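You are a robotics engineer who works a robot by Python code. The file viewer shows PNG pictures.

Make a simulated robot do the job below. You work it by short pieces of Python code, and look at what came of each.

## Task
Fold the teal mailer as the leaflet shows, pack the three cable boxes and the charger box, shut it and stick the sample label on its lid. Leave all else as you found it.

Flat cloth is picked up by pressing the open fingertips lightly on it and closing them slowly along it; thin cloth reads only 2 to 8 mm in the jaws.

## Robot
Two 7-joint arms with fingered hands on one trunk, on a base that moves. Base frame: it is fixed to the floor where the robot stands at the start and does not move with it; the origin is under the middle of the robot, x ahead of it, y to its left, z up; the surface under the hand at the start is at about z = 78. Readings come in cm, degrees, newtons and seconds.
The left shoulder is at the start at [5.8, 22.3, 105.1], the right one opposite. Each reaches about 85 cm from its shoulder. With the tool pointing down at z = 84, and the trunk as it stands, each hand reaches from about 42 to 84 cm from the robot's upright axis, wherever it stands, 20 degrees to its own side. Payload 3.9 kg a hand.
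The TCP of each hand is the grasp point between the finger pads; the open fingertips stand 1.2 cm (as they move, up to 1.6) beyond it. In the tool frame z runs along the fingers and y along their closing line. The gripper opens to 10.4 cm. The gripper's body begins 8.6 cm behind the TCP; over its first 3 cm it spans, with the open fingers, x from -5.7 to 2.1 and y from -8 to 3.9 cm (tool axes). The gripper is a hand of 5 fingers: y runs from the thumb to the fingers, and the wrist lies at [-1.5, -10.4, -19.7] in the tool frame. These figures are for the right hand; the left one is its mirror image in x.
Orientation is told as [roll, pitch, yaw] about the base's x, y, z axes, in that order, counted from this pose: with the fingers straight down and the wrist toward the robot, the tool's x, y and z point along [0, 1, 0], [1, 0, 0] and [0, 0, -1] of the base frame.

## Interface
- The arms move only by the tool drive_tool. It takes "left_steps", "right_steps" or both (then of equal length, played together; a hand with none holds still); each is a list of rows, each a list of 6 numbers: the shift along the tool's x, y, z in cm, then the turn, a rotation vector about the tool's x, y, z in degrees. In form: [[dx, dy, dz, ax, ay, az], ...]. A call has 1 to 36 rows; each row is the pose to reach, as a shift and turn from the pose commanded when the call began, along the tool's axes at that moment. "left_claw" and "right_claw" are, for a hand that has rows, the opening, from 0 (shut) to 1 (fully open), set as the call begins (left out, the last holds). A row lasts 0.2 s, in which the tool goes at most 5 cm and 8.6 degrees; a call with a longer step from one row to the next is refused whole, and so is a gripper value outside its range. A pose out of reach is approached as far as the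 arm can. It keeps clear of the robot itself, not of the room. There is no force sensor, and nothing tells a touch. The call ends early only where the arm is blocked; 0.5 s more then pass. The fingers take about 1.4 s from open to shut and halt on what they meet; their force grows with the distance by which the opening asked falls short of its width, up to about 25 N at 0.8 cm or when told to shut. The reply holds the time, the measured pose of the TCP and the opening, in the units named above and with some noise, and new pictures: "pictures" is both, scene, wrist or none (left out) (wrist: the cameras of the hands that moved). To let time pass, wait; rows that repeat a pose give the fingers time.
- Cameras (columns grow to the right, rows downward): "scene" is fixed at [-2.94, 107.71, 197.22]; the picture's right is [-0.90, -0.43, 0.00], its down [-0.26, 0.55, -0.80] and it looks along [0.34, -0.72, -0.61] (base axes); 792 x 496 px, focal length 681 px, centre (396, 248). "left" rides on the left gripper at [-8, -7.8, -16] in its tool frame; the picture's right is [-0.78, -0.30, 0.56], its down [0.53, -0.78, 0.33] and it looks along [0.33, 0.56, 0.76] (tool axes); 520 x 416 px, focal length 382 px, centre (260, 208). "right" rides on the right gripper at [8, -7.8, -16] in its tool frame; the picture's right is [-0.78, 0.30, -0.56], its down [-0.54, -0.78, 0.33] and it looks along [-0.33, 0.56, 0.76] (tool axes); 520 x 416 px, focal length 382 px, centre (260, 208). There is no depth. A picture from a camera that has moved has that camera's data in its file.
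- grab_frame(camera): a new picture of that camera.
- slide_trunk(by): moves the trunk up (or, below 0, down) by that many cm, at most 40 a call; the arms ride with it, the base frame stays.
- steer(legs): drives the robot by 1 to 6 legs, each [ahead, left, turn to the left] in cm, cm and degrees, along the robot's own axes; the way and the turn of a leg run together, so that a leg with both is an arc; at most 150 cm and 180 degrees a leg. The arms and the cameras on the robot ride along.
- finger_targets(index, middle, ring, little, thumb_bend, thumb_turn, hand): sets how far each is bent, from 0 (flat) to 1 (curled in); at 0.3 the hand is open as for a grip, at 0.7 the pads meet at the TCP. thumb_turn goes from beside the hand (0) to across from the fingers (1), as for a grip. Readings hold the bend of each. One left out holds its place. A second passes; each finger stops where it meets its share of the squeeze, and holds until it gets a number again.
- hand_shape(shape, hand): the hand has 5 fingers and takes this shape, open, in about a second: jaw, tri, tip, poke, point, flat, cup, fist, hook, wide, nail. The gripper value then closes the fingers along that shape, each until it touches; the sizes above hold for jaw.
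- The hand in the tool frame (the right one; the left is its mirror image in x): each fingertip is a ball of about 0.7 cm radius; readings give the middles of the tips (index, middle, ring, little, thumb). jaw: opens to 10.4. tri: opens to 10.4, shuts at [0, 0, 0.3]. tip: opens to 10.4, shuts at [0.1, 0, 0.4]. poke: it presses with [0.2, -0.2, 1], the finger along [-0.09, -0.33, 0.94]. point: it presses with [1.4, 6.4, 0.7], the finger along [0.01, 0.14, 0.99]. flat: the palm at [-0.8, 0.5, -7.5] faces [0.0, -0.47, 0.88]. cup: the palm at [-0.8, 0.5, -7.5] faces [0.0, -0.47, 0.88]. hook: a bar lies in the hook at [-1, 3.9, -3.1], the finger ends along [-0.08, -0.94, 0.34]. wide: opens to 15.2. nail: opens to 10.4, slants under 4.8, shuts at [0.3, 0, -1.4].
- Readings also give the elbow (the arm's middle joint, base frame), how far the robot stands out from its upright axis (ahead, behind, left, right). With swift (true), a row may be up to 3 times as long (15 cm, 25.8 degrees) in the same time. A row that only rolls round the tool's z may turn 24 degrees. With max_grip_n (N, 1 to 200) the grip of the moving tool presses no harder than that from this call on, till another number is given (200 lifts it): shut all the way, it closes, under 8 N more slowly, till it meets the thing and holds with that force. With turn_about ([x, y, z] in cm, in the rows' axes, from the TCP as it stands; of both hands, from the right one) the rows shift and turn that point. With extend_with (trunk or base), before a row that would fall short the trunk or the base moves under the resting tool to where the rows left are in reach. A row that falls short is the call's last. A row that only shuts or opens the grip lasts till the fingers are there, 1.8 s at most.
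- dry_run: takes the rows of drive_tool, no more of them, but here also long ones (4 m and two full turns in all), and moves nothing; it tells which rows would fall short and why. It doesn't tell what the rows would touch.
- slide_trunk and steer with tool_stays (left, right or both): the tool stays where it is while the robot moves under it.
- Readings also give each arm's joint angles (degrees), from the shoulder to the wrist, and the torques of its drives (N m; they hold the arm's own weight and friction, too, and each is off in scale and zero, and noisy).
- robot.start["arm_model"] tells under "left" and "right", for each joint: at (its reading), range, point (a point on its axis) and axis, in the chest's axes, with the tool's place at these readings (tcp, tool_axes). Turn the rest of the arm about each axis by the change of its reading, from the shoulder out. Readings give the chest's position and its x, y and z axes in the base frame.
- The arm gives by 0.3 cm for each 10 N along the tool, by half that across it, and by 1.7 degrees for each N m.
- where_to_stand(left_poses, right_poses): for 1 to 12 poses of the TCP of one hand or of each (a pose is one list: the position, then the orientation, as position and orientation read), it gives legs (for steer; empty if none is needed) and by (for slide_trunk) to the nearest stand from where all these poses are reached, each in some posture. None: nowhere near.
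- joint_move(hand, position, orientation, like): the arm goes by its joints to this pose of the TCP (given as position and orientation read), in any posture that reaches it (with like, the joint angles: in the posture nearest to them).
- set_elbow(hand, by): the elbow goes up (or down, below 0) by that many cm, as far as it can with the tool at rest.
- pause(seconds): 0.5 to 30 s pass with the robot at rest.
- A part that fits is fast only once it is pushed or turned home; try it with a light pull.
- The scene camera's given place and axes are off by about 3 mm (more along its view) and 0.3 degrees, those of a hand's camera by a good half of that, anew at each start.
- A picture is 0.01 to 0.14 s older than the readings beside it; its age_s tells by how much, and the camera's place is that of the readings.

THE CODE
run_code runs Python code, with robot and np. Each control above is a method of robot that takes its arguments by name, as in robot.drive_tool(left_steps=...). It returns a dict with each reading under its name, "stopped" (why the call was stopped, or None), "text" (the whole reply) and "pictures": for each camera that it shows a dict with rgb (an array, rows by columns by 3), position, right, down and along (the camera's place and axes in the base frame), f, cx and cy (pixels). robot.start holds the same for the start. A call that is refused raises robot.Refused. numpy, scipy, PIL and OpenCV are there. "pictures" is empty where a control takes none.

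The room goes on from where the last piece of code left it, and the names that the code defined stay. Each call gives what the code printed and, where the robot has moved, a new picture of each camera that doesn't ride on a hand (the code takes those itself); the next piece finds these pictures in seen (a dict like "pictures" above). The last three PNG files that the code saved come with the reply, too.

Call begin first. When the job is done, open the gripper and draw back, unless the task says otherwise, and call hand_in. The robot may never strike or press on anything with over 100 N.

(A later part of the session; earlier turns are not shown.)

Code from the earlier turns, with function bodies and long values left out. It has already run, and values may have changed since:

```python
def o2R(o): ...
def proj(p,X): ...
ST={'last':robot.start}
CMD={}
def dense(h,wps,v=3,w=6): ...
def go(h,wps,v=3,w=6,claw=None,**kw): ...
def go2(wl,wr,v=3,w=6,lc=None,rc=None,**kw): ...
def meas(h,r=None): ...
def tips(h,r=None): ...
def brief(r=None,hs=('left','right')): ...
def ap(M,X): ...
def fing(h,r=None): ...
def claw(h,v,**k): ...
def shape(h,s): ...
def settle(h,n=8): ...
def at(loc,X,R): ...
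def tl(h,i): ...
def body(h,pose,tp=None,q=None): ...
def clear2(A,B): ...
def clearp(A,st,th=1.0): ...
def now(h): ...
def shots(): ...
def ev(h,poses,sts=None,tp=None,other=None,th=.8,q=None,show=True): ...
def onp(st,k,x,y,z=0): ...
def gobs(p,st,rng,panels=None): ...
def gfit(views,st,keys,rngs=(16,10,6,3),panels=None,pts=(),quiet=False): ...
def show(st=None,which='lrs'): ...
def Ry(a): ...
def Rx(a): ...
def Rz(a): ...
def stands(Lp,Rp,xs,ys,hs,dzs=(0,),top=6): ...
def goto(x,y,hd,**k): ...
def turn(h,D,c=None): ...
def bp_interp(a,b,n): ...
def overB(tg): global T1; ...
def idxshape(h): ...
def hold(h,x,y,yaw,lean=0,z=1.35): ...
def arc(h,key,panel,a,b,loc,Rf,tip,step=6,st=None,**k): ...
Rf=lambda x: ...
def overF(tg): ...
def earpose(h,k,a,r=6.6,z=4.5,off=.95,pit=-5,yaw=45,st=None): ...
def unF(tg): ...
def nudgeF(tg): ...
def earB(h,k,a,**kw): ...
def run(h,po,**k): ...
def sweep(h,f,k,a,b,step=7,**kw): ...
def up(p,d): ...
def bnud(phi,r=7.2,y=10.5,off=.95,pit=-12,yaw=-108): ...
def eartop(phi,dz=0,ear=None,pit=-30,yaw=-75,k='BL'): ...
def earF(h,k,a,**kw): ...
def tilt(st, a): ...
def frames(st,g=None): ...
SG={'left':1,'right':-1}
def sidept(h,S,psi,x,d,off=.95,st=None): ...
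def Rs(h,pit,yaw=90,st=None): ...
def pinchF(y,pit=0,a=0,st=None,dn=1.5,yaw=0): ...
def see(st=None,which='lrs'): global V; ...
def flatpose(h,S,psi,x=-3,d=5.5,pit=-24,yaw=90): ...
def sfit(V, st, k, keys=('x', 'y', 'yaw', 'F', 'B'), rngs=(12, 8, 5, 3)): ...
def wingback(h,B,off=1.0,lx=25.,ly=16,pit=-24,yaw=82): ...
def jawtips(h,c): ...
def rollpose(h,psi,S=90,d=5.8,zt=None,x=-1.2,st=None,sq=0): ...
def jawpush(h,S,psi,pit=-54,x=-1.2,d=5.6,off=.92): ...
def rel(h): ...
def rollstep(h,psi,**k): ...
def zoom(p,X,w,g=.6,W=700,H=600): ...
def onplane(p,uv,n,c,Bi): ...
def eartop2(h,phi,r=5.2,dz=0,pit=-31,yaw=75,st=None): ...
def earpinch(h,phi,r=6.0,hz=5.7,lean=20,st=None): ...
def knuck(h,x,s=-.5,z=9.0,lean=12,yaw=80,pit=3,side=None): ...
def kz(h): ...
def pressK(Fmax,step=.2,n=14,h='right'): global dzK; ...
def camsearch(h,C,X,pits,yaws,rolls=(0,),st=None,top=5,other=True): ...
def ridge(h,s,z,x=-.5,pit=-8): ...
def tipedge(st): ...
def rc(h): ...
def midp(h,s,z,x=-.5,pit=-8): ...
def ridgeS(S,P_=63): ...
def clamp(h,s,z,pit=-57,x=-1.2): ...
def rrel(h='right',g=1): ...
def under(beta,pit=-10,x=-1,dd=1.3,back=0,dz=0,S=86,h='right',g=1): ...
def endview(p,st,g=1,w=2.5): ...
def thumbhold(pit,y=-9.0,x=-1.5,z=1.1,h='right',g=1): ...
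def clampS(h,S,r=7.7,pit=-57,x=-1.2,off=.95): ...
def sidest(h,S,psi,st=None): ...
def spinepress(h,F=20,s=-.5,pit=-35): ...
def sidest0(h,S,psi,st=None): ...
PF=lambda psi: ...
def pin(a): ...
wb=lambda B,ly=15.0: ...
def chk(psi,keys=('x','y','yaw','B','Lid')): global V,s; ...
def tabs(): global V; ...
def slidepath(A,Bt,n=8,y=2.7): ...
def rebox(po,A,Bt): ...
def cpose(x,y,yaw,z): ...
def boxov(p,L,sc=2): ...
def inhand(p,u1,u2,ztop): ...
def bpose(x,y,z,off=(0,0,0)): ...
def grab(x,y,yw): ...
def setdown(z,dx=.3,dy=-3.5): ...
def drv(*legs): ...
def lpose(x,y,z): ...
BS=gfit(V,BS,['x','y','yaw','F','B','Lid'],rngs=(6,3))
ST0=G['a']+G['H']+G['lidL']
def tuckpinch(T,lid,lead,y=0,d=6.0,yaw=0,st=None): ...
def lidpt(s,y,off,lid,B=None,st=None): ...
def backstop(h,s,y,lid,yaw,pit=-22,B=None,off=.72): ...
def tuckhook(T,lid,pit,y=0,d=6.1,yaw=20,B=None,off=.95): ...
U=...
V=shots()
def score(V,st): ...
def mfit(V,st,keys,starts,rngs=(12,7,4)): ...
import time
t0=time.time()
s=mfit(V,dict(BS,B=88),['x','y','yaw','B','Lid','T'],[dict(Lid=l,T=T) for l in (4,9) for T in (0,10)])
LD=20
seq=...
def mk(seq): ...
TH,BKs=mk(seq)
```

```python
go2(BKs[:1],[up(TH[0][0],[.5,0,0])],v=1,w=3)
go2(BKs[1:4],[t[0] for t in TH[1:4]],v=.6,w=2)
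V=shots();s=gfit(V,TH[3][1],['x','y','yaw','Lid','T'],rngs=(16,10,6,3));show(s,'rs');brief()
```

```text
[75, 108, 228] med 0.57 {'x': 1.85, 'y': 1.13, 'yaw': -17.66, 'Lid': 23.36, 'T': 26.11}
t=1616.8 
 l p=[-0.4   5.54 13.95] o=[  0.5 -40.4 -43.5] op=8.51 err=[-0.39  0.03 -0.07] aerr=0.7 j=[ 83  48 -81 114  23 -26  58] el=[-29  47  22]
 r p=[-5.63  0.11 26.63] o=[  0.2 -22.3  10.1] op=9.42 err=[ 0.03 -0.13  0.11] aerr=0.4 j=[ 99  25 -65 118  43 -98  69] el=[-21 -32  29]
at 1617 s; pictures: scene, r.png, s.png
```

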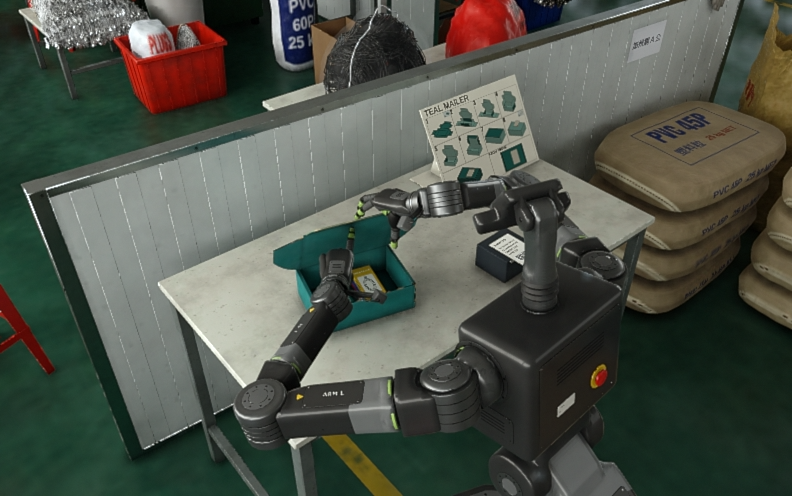

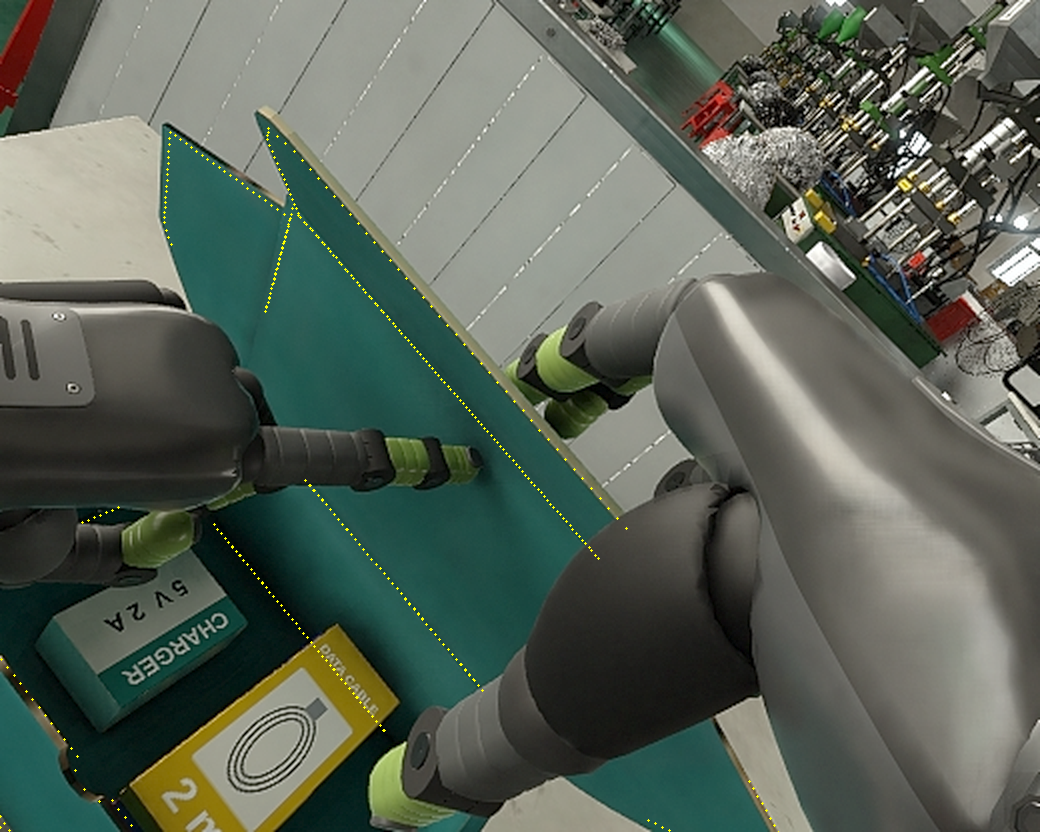

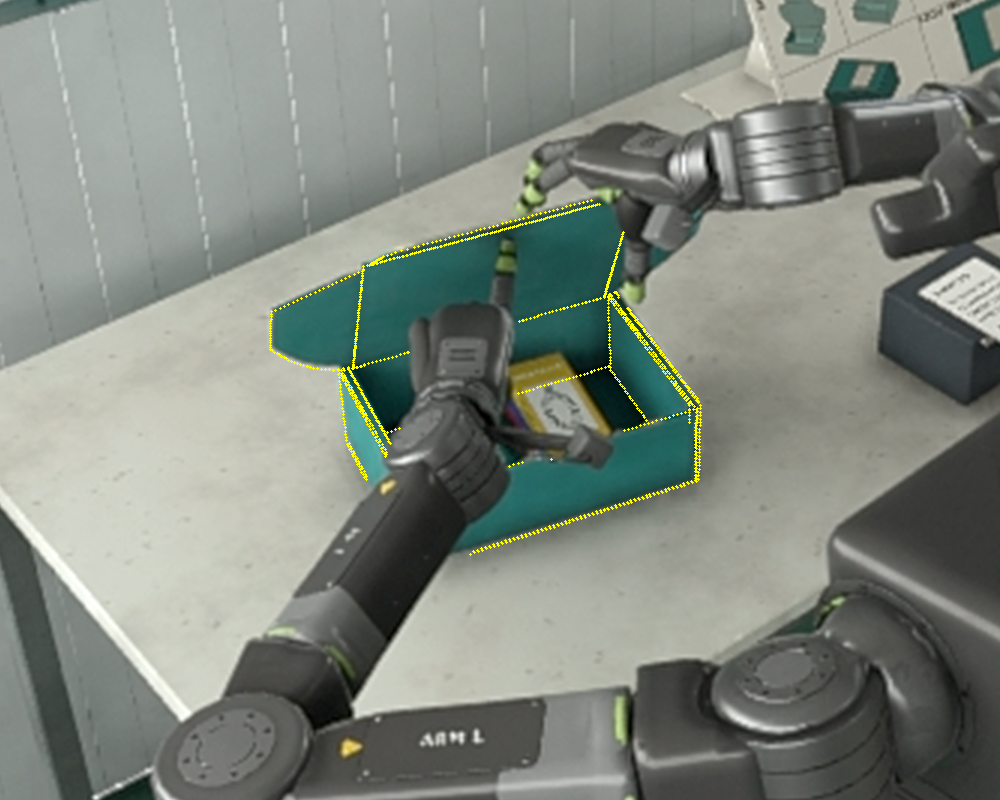

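```python
def tstep(T,lid,pit,d,s_,pl):
    global s,V
    th=tuckhook(T,lid,pit,y=0,d=d,yaw=28,B=90);bk=backstop('left',s_,0,lid,25,pl,B=90,off=.75)
    print(clearp(body('left',bk),th[1],.3),clear2(body('left',bk),body('right',th[0])))
    go2([bk],[th[0]],v=.6,w=2)
    V=shots();s=gfit(V,dict(th[1],T=T-7,Lid=lid+2),['x','y','yaw','Lid','T'],rngs=(16,10,6,3));BS.update(x=s['x'],y=s['y'],yaw=s['yaw'])
BS.update(x=s['x'],y=s['y'],yaw=s['yaw'])
tstep(44,23,-24,6.4,15.0,-43)
tstep(58,23,-27,6.6,14.6,-48)
show(s,'rs');brief()
```

```text
Lid/indextip:-0.0+ (3.0, 'index', 'indextip')
[51, 89, 238] med 0.60 {'x': 3.66, 'y': 0.07, 'yaw': -19.6, 'Lid': 29.24, 'T': 33.55}
Lid/indextip:0.0+ (3.0, 'index', 'indextip')
[33, 50, 150] med 0.72 {'x': 4.87, 'y': 0.29, 'yaw': -21.57, 'Lid': 29.56, 'T': 40.16}
t=1620.1 
 l p=[ 2.93  3.31 12.66] o=[  0.7 -48.1 -45.3] op=8.52 err=[-0.36 -0.06 -0.  ] aerr=0.5 j=[ 72  41 -73 104  11 -16  59] el=[-28  44  17]
 r p=[-5.22 -0.32 23.75] o=[  0.2 -27.2   8.2] op=9.36 err=[-0.1  -0.19  0.29] aerr=0.3 j=[ 95  26 -69 123  33 -97  73] el=[-22 -33  27]
at 1620 s; pictures: scene, r.png, s.png
```

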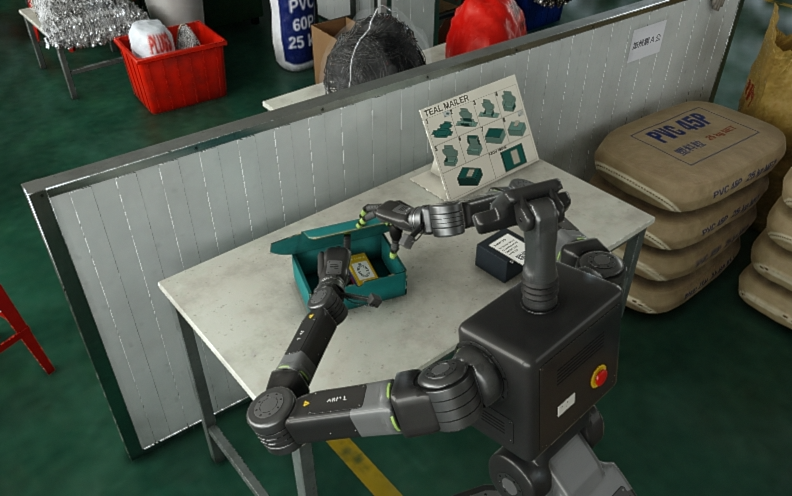

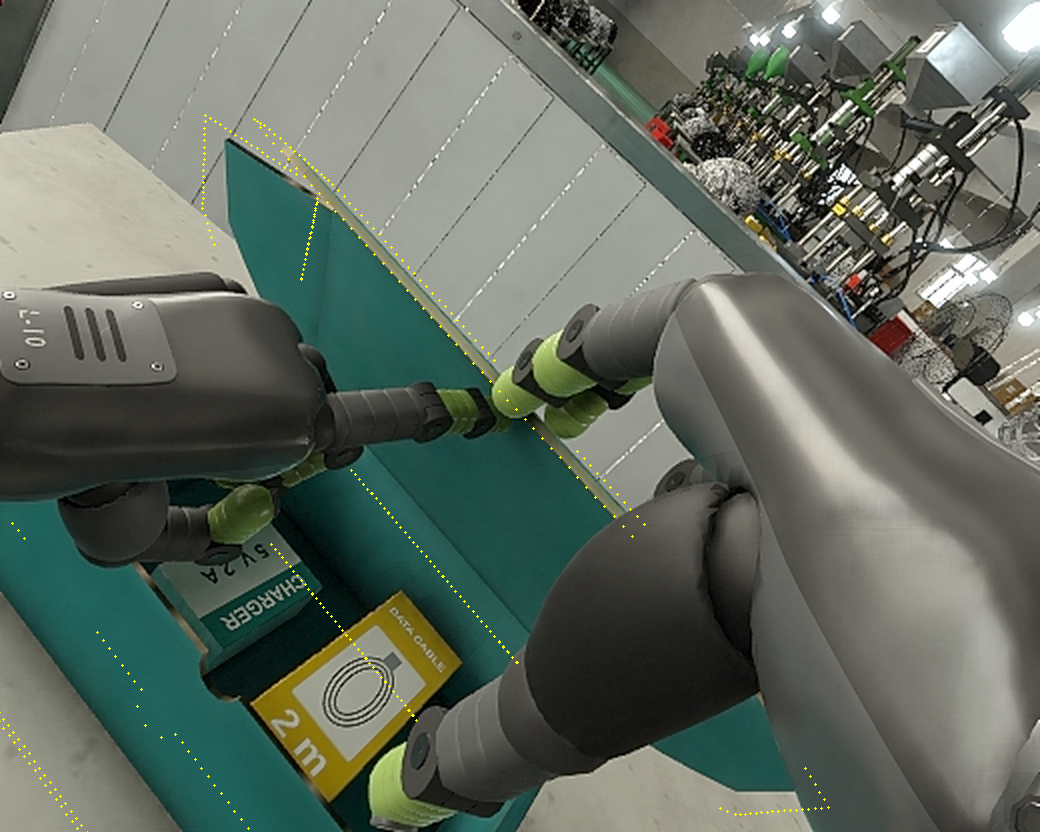

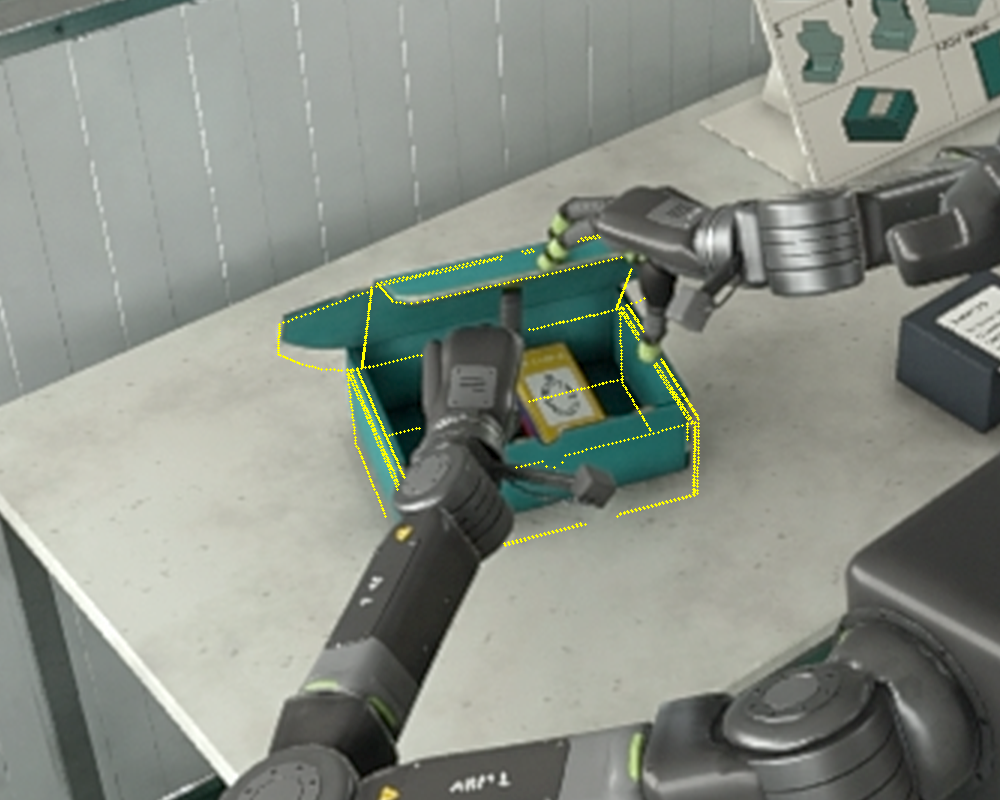

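```python
s=mfit(V,dict(BS,B=90),['x','y','yaw','Lid','T'],[dict(x=7.5,y=-1,Lid=38,T=36,yaw=-21),dict(x=6.8,y=-.6,Lid=35,T=40,yaw=-21)],rngs=(16,10,6,3));show(s,'lrs')
print(ap(np.linalg.inv(frames(s)['T']),tips('right')[0])-[ST0,0,0], ap(np.linalg.inv(frames(s)['Lid']),tips('left')[0])-[16.69,0,0])
```

```text
262 {'x': 7.4, 'y': -1.2, 'yaw': -20.84, 'Lid': 35.15, 'T': 33.84}
261 {'x': 7.4, 'y': -1.21, 'yaw': -20.83, 'Lid': 35.23, 'T': 33.64}
[ 8.22 -0.46 -1.1 ] [16.74 -0.08  1.15]
at 1620 s; pictures: l.png, r.png, s.png
```

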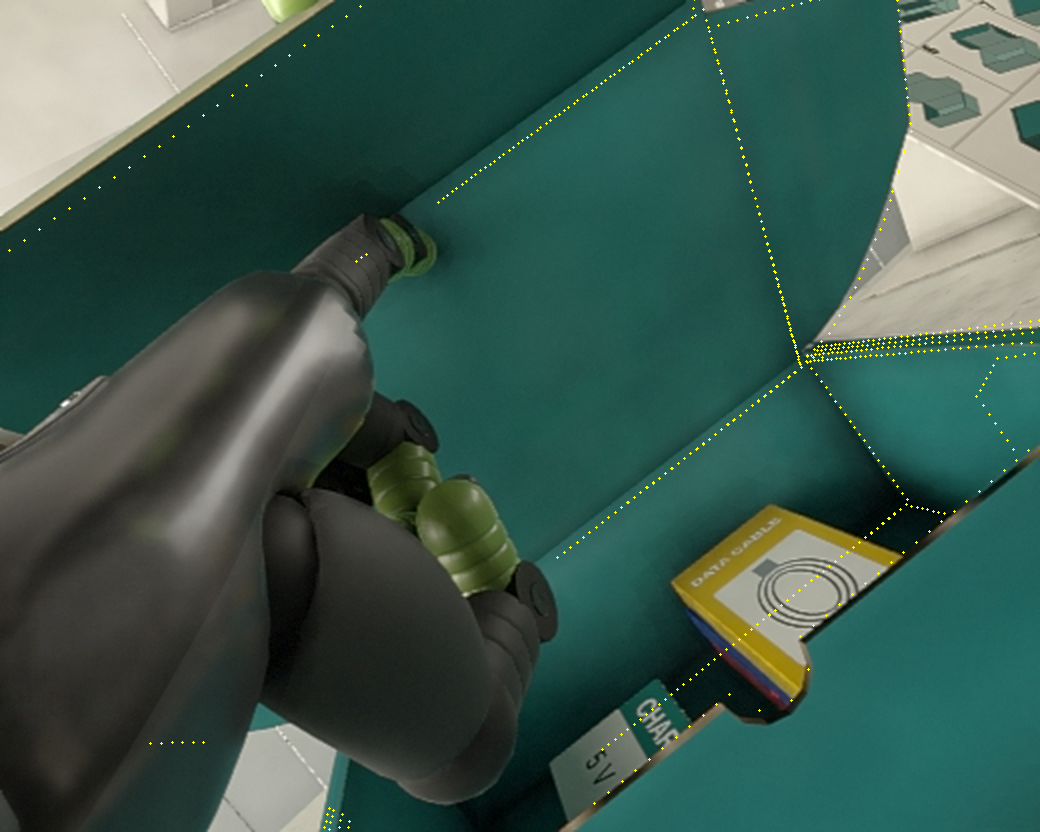

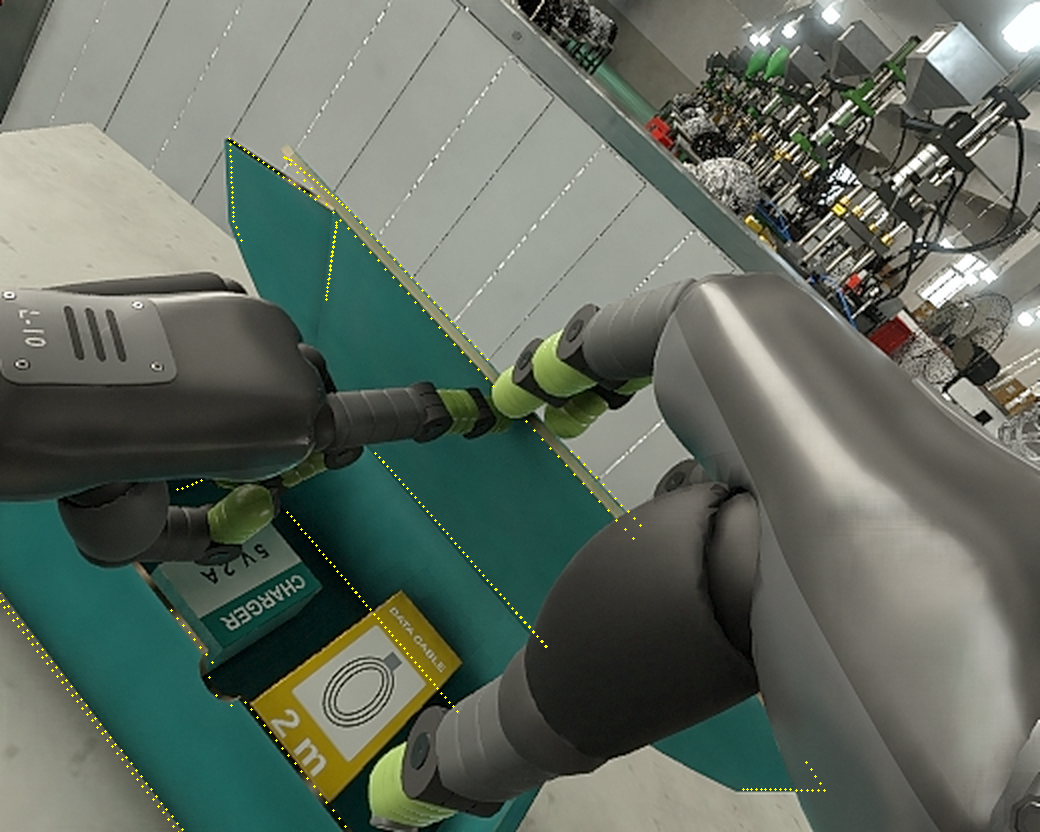

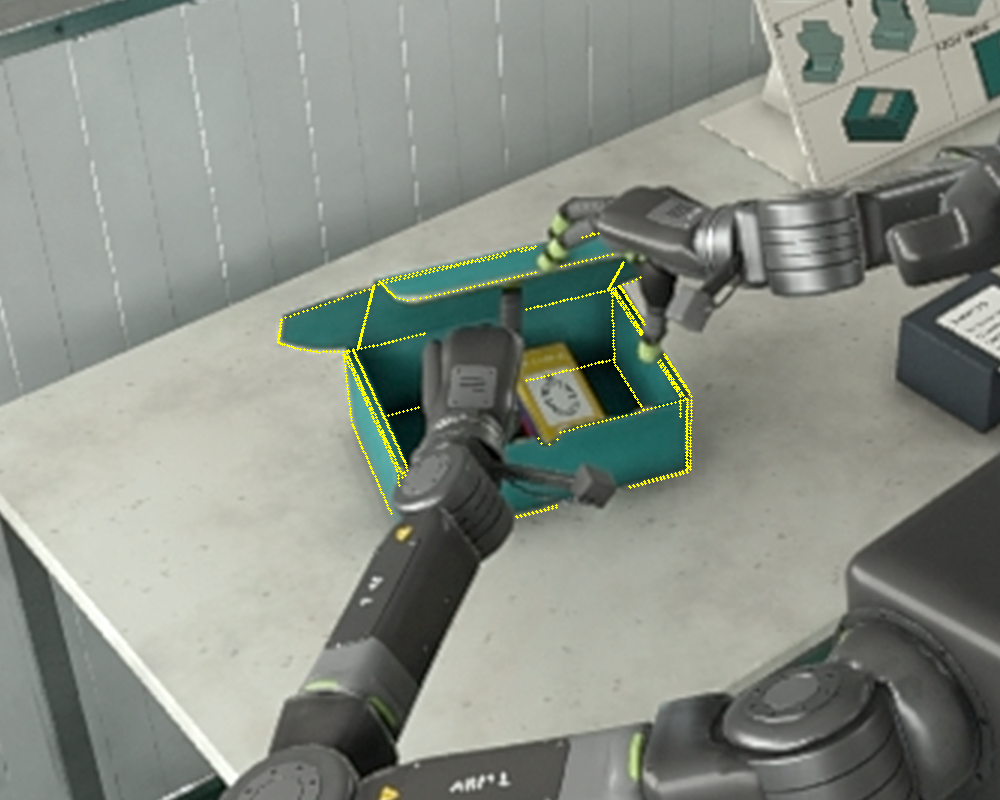

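```python
BS.update(x=7.4,y=-1.2,yaw=-20.8)
c=CMD['right'];Rb=Rz(BS['yaw'])
go('right',[up(c,Rb@np.array([.5,0,2])),up(c,Rb@np.array([2,0,5])),up(c,Rb@np.array([4,0,9])),up(c,Rb@np.array([4,0,13]))],v=.8)
c=CMD['left'];go('left',[up(c,Rb@np.array([-5,3,2])),(np.array([-9.,22,20]),o2R([0,-25,-50]))],v=2)
go('right',[(np.array([-10.,-8,33]),o2R([0,-15,10])),(np.array([-12.,-6,20]),o2R([0,-5,0]))],v=2.5)
V=shots();s=mfit(V,dict(BS,B=89),['x','y','yaw','B','Lid','T'],[dict(Lid=12,T=10),dict(Lid=7,T=14)],rngs=(16,10,6,3));show(s,'lrs');brief()
```

```text
535 {'x': 7.49, 'y': -1.17, 'yaw': -21.51, 'B': 91.73, 'Lid': 11.18, 'T': 17.61}
497 {'x': 7.48, 'y': -1.19, 'yaw': -21.55, 'B': 91.74, 'Lid': 11.22, 'T': -1.86}
t=1631.4 
 l p=[-9.23 22.02 20.11] o=[ -0.1 -25.3 -49.9] op=8.56 err=[-0.23  0.02  0.11] aerr=0.3 j=[ 63  70 -38 120  96 -50  -7] el=[-41  55  22]
 r p=[-12.15  -6.12  20.  ] o=[-0.  -4.9  0. ] op=9.47 err=[-0.15 -0.12  0.  ] aerr=0.1 j=[ 104   34  -73  126   63 -103   85] el=[-24 -37  32]
at 1631 s; pictures: scene, l.png, r.png, s.png
```

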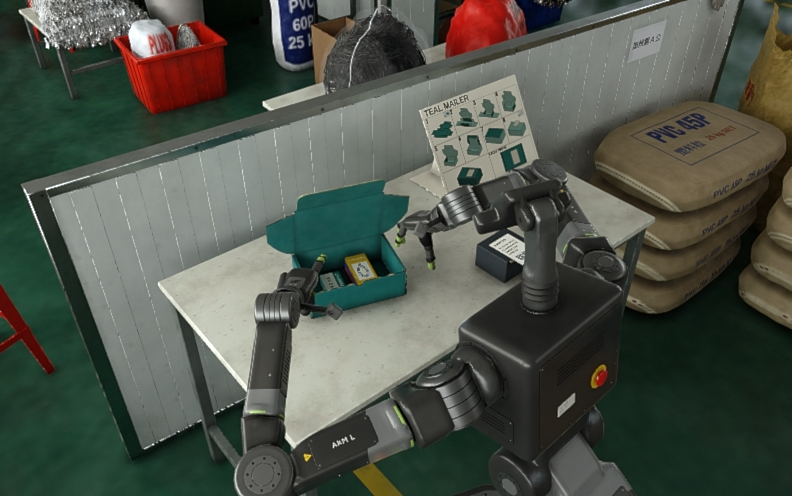

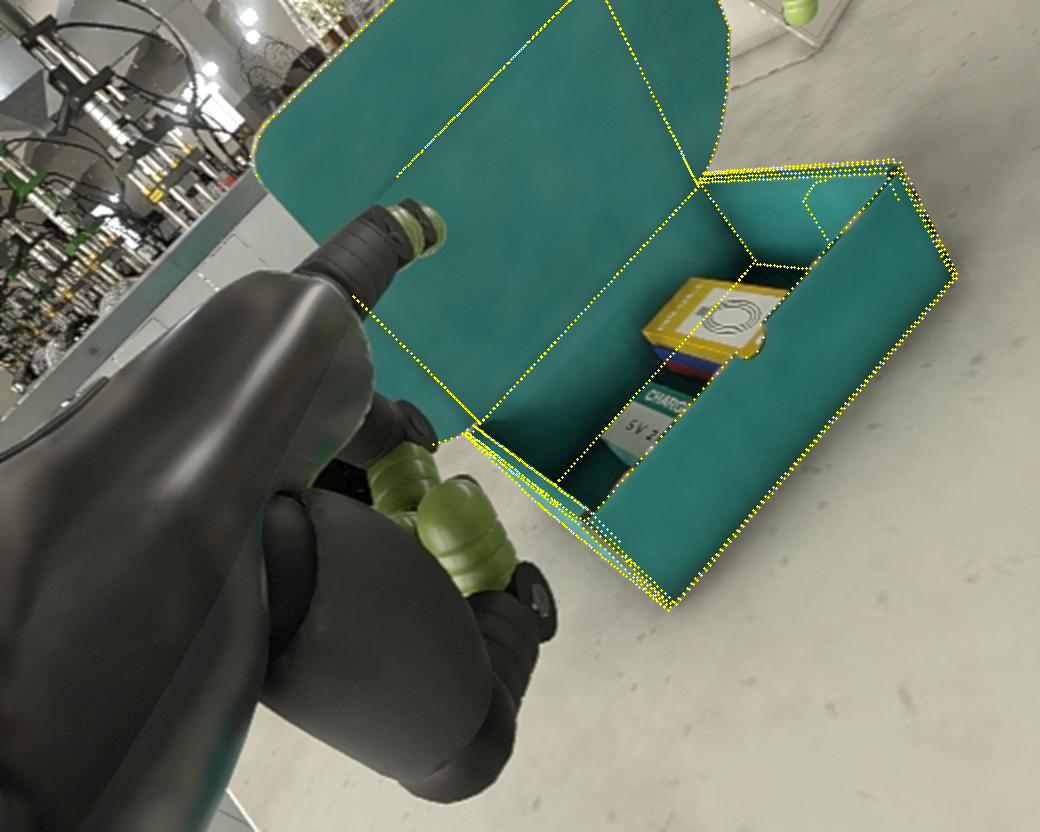

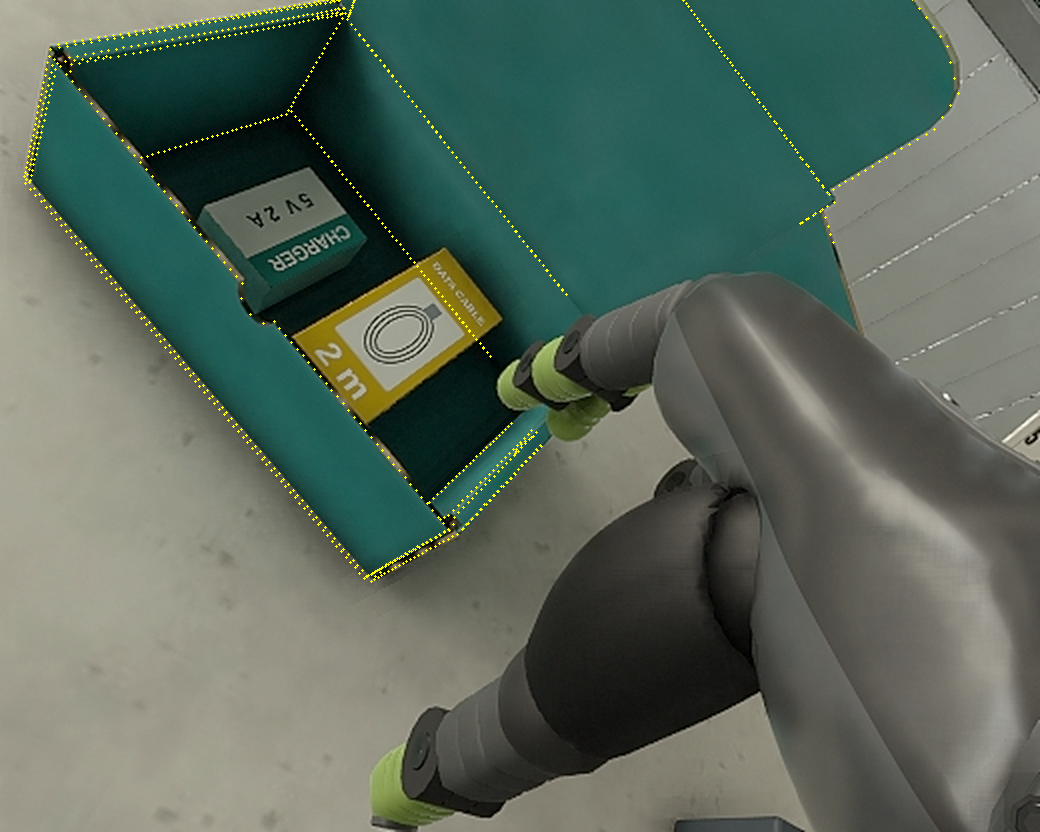

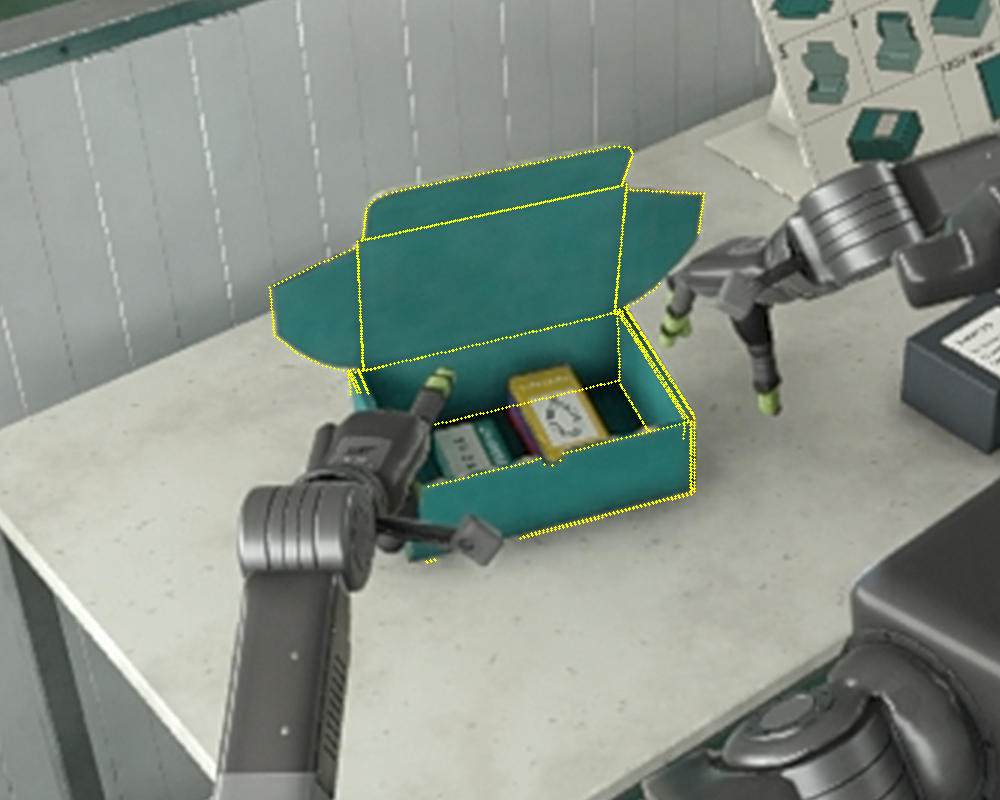

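```python
BS.update({k:s[k] for k in ['x','y','yaw','B','Lid','T']});BS['F']=90
go('left',[(np.array([-10.,30,24]),o2R([0,-25,-60]))],v=2.5)
claw('right',.33);settle('right',3)
PF0=pinchF(-3.2)
B4=dict(BS,x=-3,y=2,yaw=0)
pth=slidepath(BS,B4,8,-3.2);pth=[(p,Rz(4*min(1,(i+1)/3))@R) for i,(p,R) in enumerate(pth)]
ev('right',[up(PF0,7),up(PF0,2.5),PF0],BS,th=.5);ev('right',pth,None,other=now('left'))
go('right',[up(PF0,7),up(PF0,2.5),PF0],v=1.5)
claw('right',0,max_grip_n=20);settle('right',3);print(ST['last']['right_opening'])
go('right',pth,v=.8,w=2)
V=shots();s=gfit(V,dict(BS,x=-3,y=2,yaw=0),['x','y','yaw'],rngs=(24,16,10,6));BS=gfit(V,s,['x','y','yaw','F','B','Lid','T'],rngs=(6,3));show(BS,'ls');brief()
```

```text
0 [ 103   17  -86   95   58 -100   95] e=0.0 |   
  1 [100  17 -89  96  54 -97  98] e=0.0 |   
  2 [ 97  17 -90  96  52 -96  98] e=0.0 |   
  0 [ 94  19 -87 100  49 -97  95] e=0.0 |   (11.7, 'cam', 'indextip')
  1 [ 94  21 -88 104  49 -95  94] e=0.0 |   (12.4, 'cam', 'indextip')
  2 [ 95  23 -88 108  50 -94  93] e=0.0 |   (13.4, 'cam', 'indextip')
  3 [ 95  24 -88 111  50 -93  92] e=0.0 |   (14.3, 'cam', 'indextip')
  4 [ 95  25 -88 114  50 -93  91] e=0.0 |   (15.3, 'cam', 'indextip')
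  5 [ 94  26 -88 117  49 -92  90] e=0.0 |   (16.4, 'cam', 'indextip')
  6 [ 94  27 -88 119  49 -92  90] e=0.0 |   (17.6, 'cam', 'indextip')
  7 [ 94  28 -88 122  49 -91  89] e=0.0 |   (18.8, 'cam', 'indextip')
0.12
[343, 84, 310] med 0.89 {'x': -2.73, 'y': 1.07, 'yaw': -5.49}
[333, 83, 307] med 0.60 {'x': -2.7, 'y': 1.05, 'yaw': -5.39, 'F': 89.91, 'B': 92.86, 'Lid': 10.44, 'T': 16.95}
t=1647.2 
 l p=[-10.24  30.1   23.93] o=[  0.1 -25.1 -60. ] op=8.56 err=[-0.24  0.1  -0.07] aerr=0.1 j=[ 62  75 -28 105 122 -65 -35] el=[-43  56  24]
 r p=[-11.61  -1.32   7.23] o=[0.  0.  3.9] op=0.00 err=[ 0.04 -0.12  0.09] aerr=0.1 j=[ 96  28 -90 122  50 -90  90] el=[-22 -34  27]
at 1647 s; pictures: scene, l.png, s.png
```

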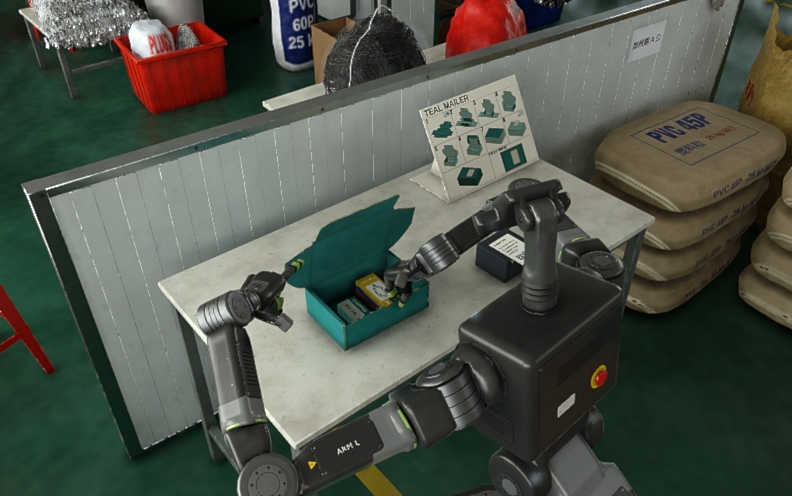

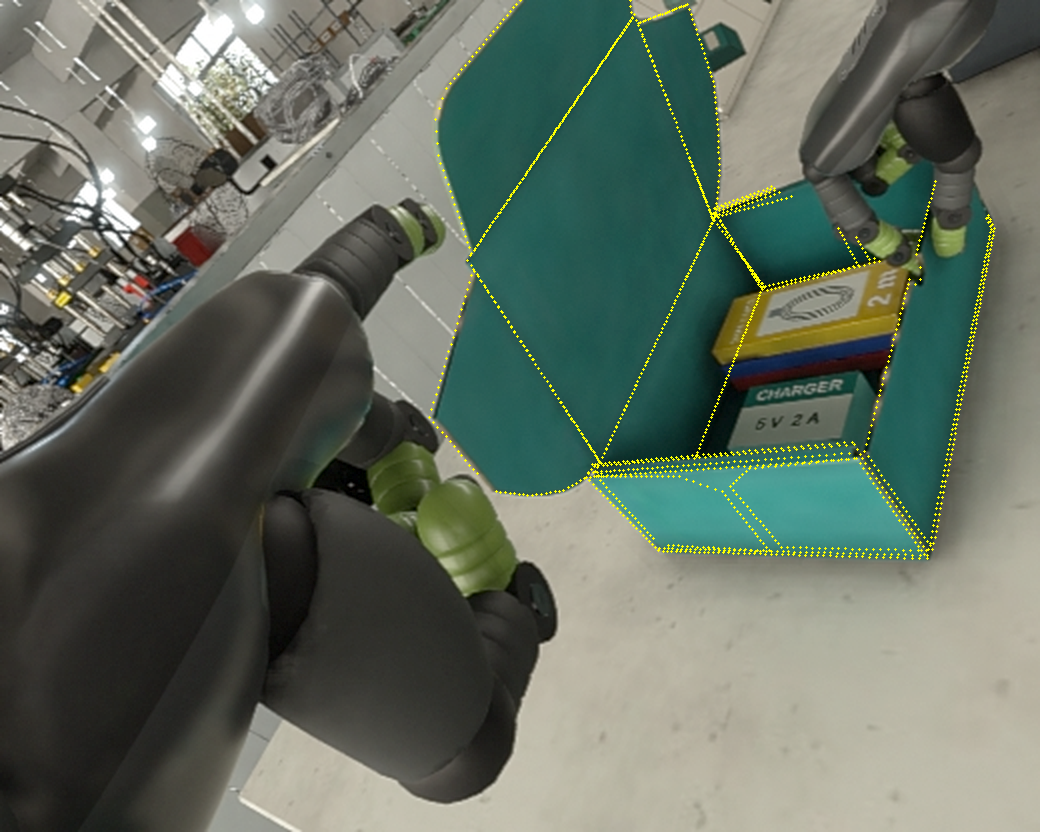

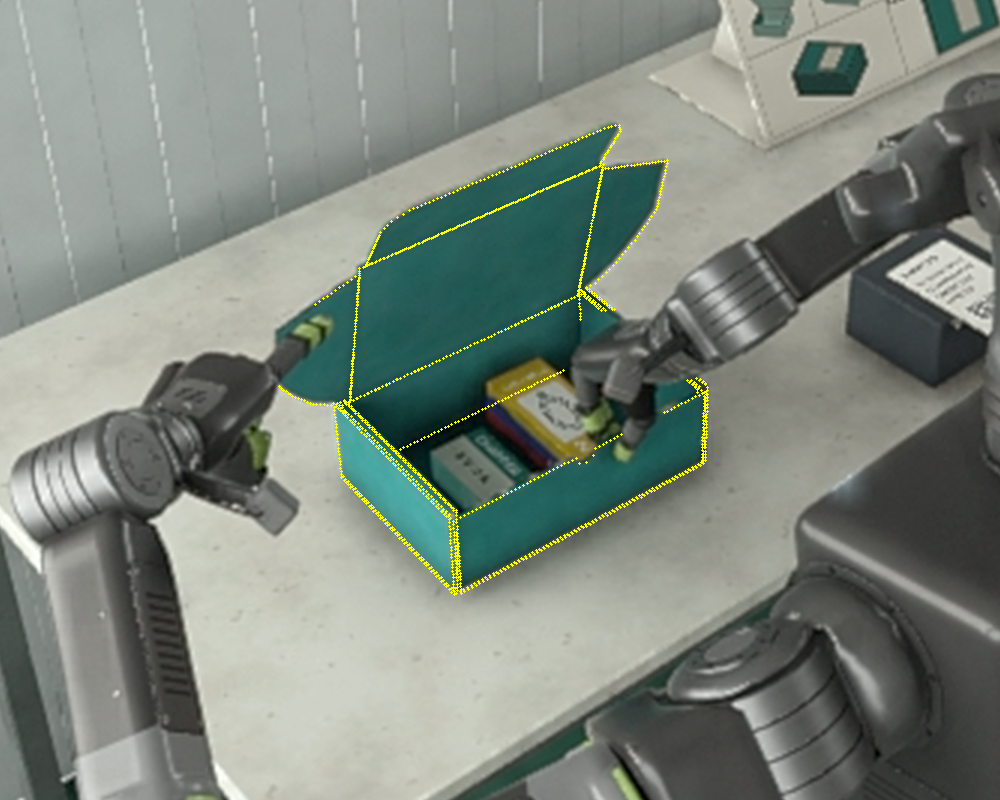

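```python
shape('left','flat');settle('left');fing('left')
NP=np.array([0,-.47,.88]);UF=np.array([0,.88,.47])
def flatR(h,rho,yaw,st=None):
    # palm normal pointing down and back (+x) by rho; fingers turned 'yaw' toward the other side
    R=o2R([0,-28.1,-SG[h]*yaw]);return Rz((st or BS)['yaw'])@Ry(-rho)@R
print(flatR('left',20,60)@NP)
def crush(T,phi,y=4,yaw=60,gap=0,drho=0):
    st=dict(BS,T=T,Lid=phi-(BS['B']-90));E=onp(st,'T',ST0+7.63,y,-.1);H_=onp(st,'Lid',16.69,y,0)
    v=Rz(-BS['yaw'])@(E-H_);rho=np.degrees(np.arctan2(-v[0],v[2]))+drho
    R=flatR('left',rho,yaw);loc=tl('left',1)-3.8*UF+.75*NP
    return at(loc,E-gap*(R@NP),R),st,rho
CS=[crush(17,13,gap=2),crush(17,13)]+[crush(T,12) for T in (30,45,60,75,88,97)]
print([round(c[2]) for c in CS])
ev('left',[c[0] for c in CS],[c[1] for c in CS],other=now('right'),th=.6)
print([np.round(tips('left')[i]-meas('left')[0],1) for i in range(0)])
```

```text
left flat op 9.6 bend [0.0, 0.0, 0.0, 0.0, 0.7, 0.0] tips [[-1.22, 9.56, -2.42], [1.11, 10.57, -1.94], [3.23, 9.69, -2.33], [5.5, 7.61, -3.69], [-4.19, 5.67, -4.68]]
[ 0.34 -0.03 -0.94]
[18, 18, 21, 26, 30, 34, 36, 38]
  0 [ 75  43 -42 109  87 -49 -21] e=0.0 |   (10.4, 'cam', 'cam')
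  1 [ 72  42 -42 109  86 -48 -23] e=0.0 | T/indextip:0.2+  (9.4, 'cam', 'cam')
  2 [ 68  43 -41 112  83 -46 -24] e=0.0 | T/indextip:0.2+  (8.8, 'cam', 'cam')
  3 [ 63  45 -39 115  80 -41 -27] e=0.0 | T/indextip:0.3+  (7.3, 'thumb', 'cam')
  4 [ 57  46 -39 117  78 -36 -32] e=0.0 | T/indextip:0.3-  (6.5, 'thumb', 'cam')
  5 [ 53  46 -39 118  78 -31 -38] e=0.0 | T/indextip:0.3-  (5.2, 'thumbtip', 'palm')
  6 [ 50  46 -39 117  79 -28 -45] e=0.0 | T/indextip:0.3-  (4.2, 'thumbtip', 'palm')
  7 [ 48  45 -39 115  81 -26 -50] e=0.0 | T/indextip:0.3-  (3.7, 'thumbtip', 'palm')
[]
at 1650 s; pictures: scene
```

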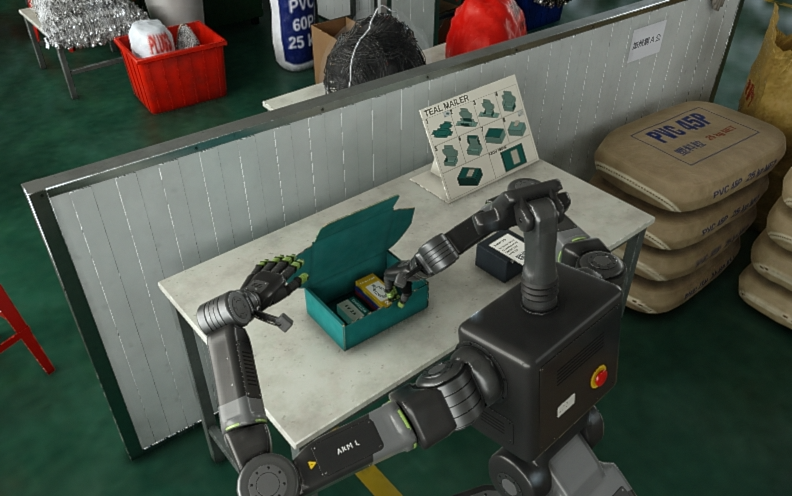

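```python
def crush(T,phi,y=3,yaw=58,gap=0,drho=0,back=5.8):
    st=dict(BS,T=T,Lid=phi-(BS['B']-90));E=onp(st,'T',ST0+7.63,y,-.1);H_=onp(st,'Lid',16.69,y,0)
    v=Rz(-BS['yaw'])@(E-H_);rho=np.degrees(np.arctan2(-v[0],v[2]))+drho
    R=flatR('left',rho,yaw);loc=tl('left',1)-back*UF
    p,_=at(loc,E,R);S,N=body('left',(p,R));N=np.array(N)
    n=Rz(BS['yaw'])@np.array([np.sin(np.radians(rho)),0,-np.cos(np.radians(rho))]);t=Rz(BS['yaw'])@np.array([np.cos(np.radians(rho)),0,np.sin(np.radians(rho))]);ey=Rz(BS['yaw'])[:,1]
    d=S[:,:3]-E;a=d@t;b=d@n;yy=d@ey+y;ok=(np.abs(a)<S[:,3])&(np.abs(yy)<10)&(b>-4)
    low=b[ok]+np.sqrt(S[ok,3]**2-a[ok]**2)
    info=[(str(N[ok][i]),round(low[i],1),round(yy[ok][i],1)) for i in np.argsort(-low)[:4]]
    return (p-n*(low.max()+gap),R),st,rho,info
for bk in (5,5.8,6.6,7.4): print(bk,crush(45,12,back=bk)[3])
CS=[crush(17,13,gap=2),crush(17,13)]+[crush(T,12) for T in (30,45,60,75,88,97)]
ev('left',[c[0] for c in CS],[c[1] for c in CS],other=now('right'),th=.7)
```

```text
5 [('indextip', np.float64(0.7), np.float64(-1.5)), ('indextip', np.float64(0.0), np.float64(-1.0)), ('middle', np.float64(-0.5), np.float64(2.5)), ('middle', np.float64(-0.5), np.float64(2.5))]
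5.8 [('indextip', np.float64(0.5), np.float64(-2.2)), ('indextip', np.float64(-0.0), np.float64(-1.6)), ('index', np.float64(-0.6), np.float64(-1.1)), ('indextip', np.float64(-0.7), np.float64(-1.1))]
6.6 [('indextip', np.float64(-0.5), np.float64(-2.3)), ('index', np.float64(-0.8), np.float64(-1.8)), ('indextip', np.float64(-0.9), np.float64(-1.8)), ('middle', np.float64(-0.9), np.float64(2.1))]
7.4 [('middle', np.float64(-1.1), np.float64(2.3)), ('palm', np.float64(-1.3), np.float64(8.5)), ('middle', np.float64(-1.3), np.float64(3.3)), ('palm', np.float64(-1.3), np.float64(5.7))]
  0 [ 77  40 -46 109  79 -47 -13] e=0.0 |   (7.7, 'cam', 'cam')
  1 [ 74  39 -46 108  78 -46 -15] e=0.0 | T/indextip:0.1-  (6.6, 'cam', 'cam')
  2 [ 71  40 -46 111  75 -43 -16] e=0.0 | T/indextip:0.1-  (5.7, 'cam', 'cam')
  3 [ 67  42 -45 115  71 -39 -17] e=0.0 | T/indextip:0.1-  (4.9, 'cam', 'cam')
  4 [ 62  43 -46 117  67 -34 -20] e=0.0 | T/indextip:0.1-  (5.1, 'cam', 'cam')
  5 [ 58  44 -46 118  65 -28 -24] e=0.0 | T/indextip:0.1-  (4.1, 'thumbtip', 'palm')
  6 [ 56  44 -48 117  64 -24 -28] e=0.0 | T/indextip:0.1-  (2.8, 'thumbtip', 'palm')
  7 [ 55  44 -49 115  65 -20 -31] e=0.0 | T/indextip:0.0-  (1.9, 'thumbtip', 'palm')
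at 1650 s; pictures: none, as the robot has not moved
```

```python
cr=lambda T,phi,**k: crush(T,phi,y=5.5,back=6.8,**k)
CS=[cr(17,13,gap=2),cr(17,13)]+[cr(T,11) for T in (30,45,60,75,88,97)]
ev('left',[c[0] for c in CS],[c[1] for c in CS],other=now('right'),th=.7)
W=[(CMD['left'][0]+[-1,2,7],CS[0][0][1]),up(CS[0][0],[0,3,2]),CS[0][0]]
ev('left',dense('left',W,v=4,w=12),BS,other=now('right'))
go('left',W,v=2,w=6)
V=shots();BS=gfit(V,BS,['x','y','yaw','B','Lid','T'],rngs=(6,3));show(BS,'ls');brief()
```

```text
0 [ 74  41 -45 107  82 -47 -19] e=0.0 |   (8.3, 'cam', 'cam')
  1 [ 72  40 -44 106  81 -46 -21] e=0.0 | T/palm:0.4- T/indextip:0.1- T/middle:0.1- T/index:0.1- T/ring:0.6-  (7.5, 'cam', 'cam')
  2 [ 69  40 -43 108  80 -44 -22] e=0.0 | T/palm:0.4- T/indextip:0.0- T/middle:0.1- T/index:0.1- T/ring:0.6-  (7.0, 'cam', 'cam')
  3 [ 64  42 -43 111  76 -40 -25] e=0.0 | T/palm:0.4- T/indextip:-0.2- T/middle:0.2- T/index:0.1- T/ring:0.6-  (6.4, 'cam', 'cam')
  4 [ 60  43 -42 113  74 -35 -28] e=0.0 | T/palm:0.4- T/indextip:-0.5- T/middle:0.2- T/index:0.1- T/ring:0.6-  (6.6, 'cam', 'cam')
  5 [ 56  43 -42 114  73 -30 -34] e=0.0 | T/palm:0.4- T/indextip:-0.6+ T/middle:0.2- T/middletip:0.6- T/index:0.1- T/ring:0.6-  (5.0, 'thumbtip', 'palm')
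  6 [ 53  43 -43 113  75 -26 -40] e=0.0 | T/palm:0.5- T/indextip:-0.5- T/middle:0.1- T/middletip:0.1- T/ringtip:0.7- T/index:0.0- T/ring:0.7-  (3.8, 'thumbtip', 'palm')
  7 [ 52  42 -44 111  77 -24 -45] e=0.0 | T/littletip:0.4- T/palm:0.5- T/indextip:-0.6- T/middle:-0.2- T/middletip:-0.3- T/ringtip:0.0- T/index:-0.0- T/ring:0.6-  (3.1, 'thumbtip', 'palm')
  0 [ 55  74 -16 106 123 -64 -41] e=0.0 |   (20.1, 'thumbtip', 'cam')
  1 [ 47  69   0 106 122 -67 -45] e=0.0 |   (22.2, 'indextip', 'cam')
  2 [ 52  62  -3 108 114 -68 -40] e=0.0 |   (19.7, 'thumbtip', 'cam')
  3 [ 56  58  -8 109 108 -66 -36] e=0.0 |   (17.5, 'thumbtip', 'cam')
  4 [ 59  54 -13 110 103 -64 -33] e=0.0 |   (15.6, 'thumbtip', 'cam')
  5 [ 63  50 -19 110  98 -62 -30] e=0.0 |   (14.3, 'thumbtip', 'cam')
  6 [ 66  46 -24 109  93 -60 -27] e=0.0 |   (13.3, 'thumb', 'cam')
  7 [ 68  43 -29 108  88 -58 -25] e=0.0 |   (12.7, 'thumb', 'cam')
  8 [ 71  39 -34 106  84 -56 -23] e=0.0 |   (11.9, 'cam', 'cam')
  9 [ 70  37 -38 107  79 -52 -20] e=0.0 |   (8.3, 'cam', 'cam')
[34, 26, 221] med 0.69 {'x': -3.01, 'y': 1.83, 'yaw': -1.13, 'B': 91.19, 'Lid': 14.58, 'T': 11.66}
t=1654.1 
 l p=[-1.67  7.42 25.25] o=[ 19.1 -36.4 -73.8] op=9.60 err=[-0.29  0.17  0.07] aerr=0.1 j=[ 77  44 -48 108  84 -44 -18] el=[-29  46  20]
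 r p=[-11.61  -1.33   7.23] o=[-0.1  0.   3.7] op=0.04 err=[ 0.04 -0.13  0.09] aerr=0.3 j=[ 96  28 -90 122  50 -91  90] el=[-22 -34  27]
at 1654 s; pictures: scene, l.png, s.png
```

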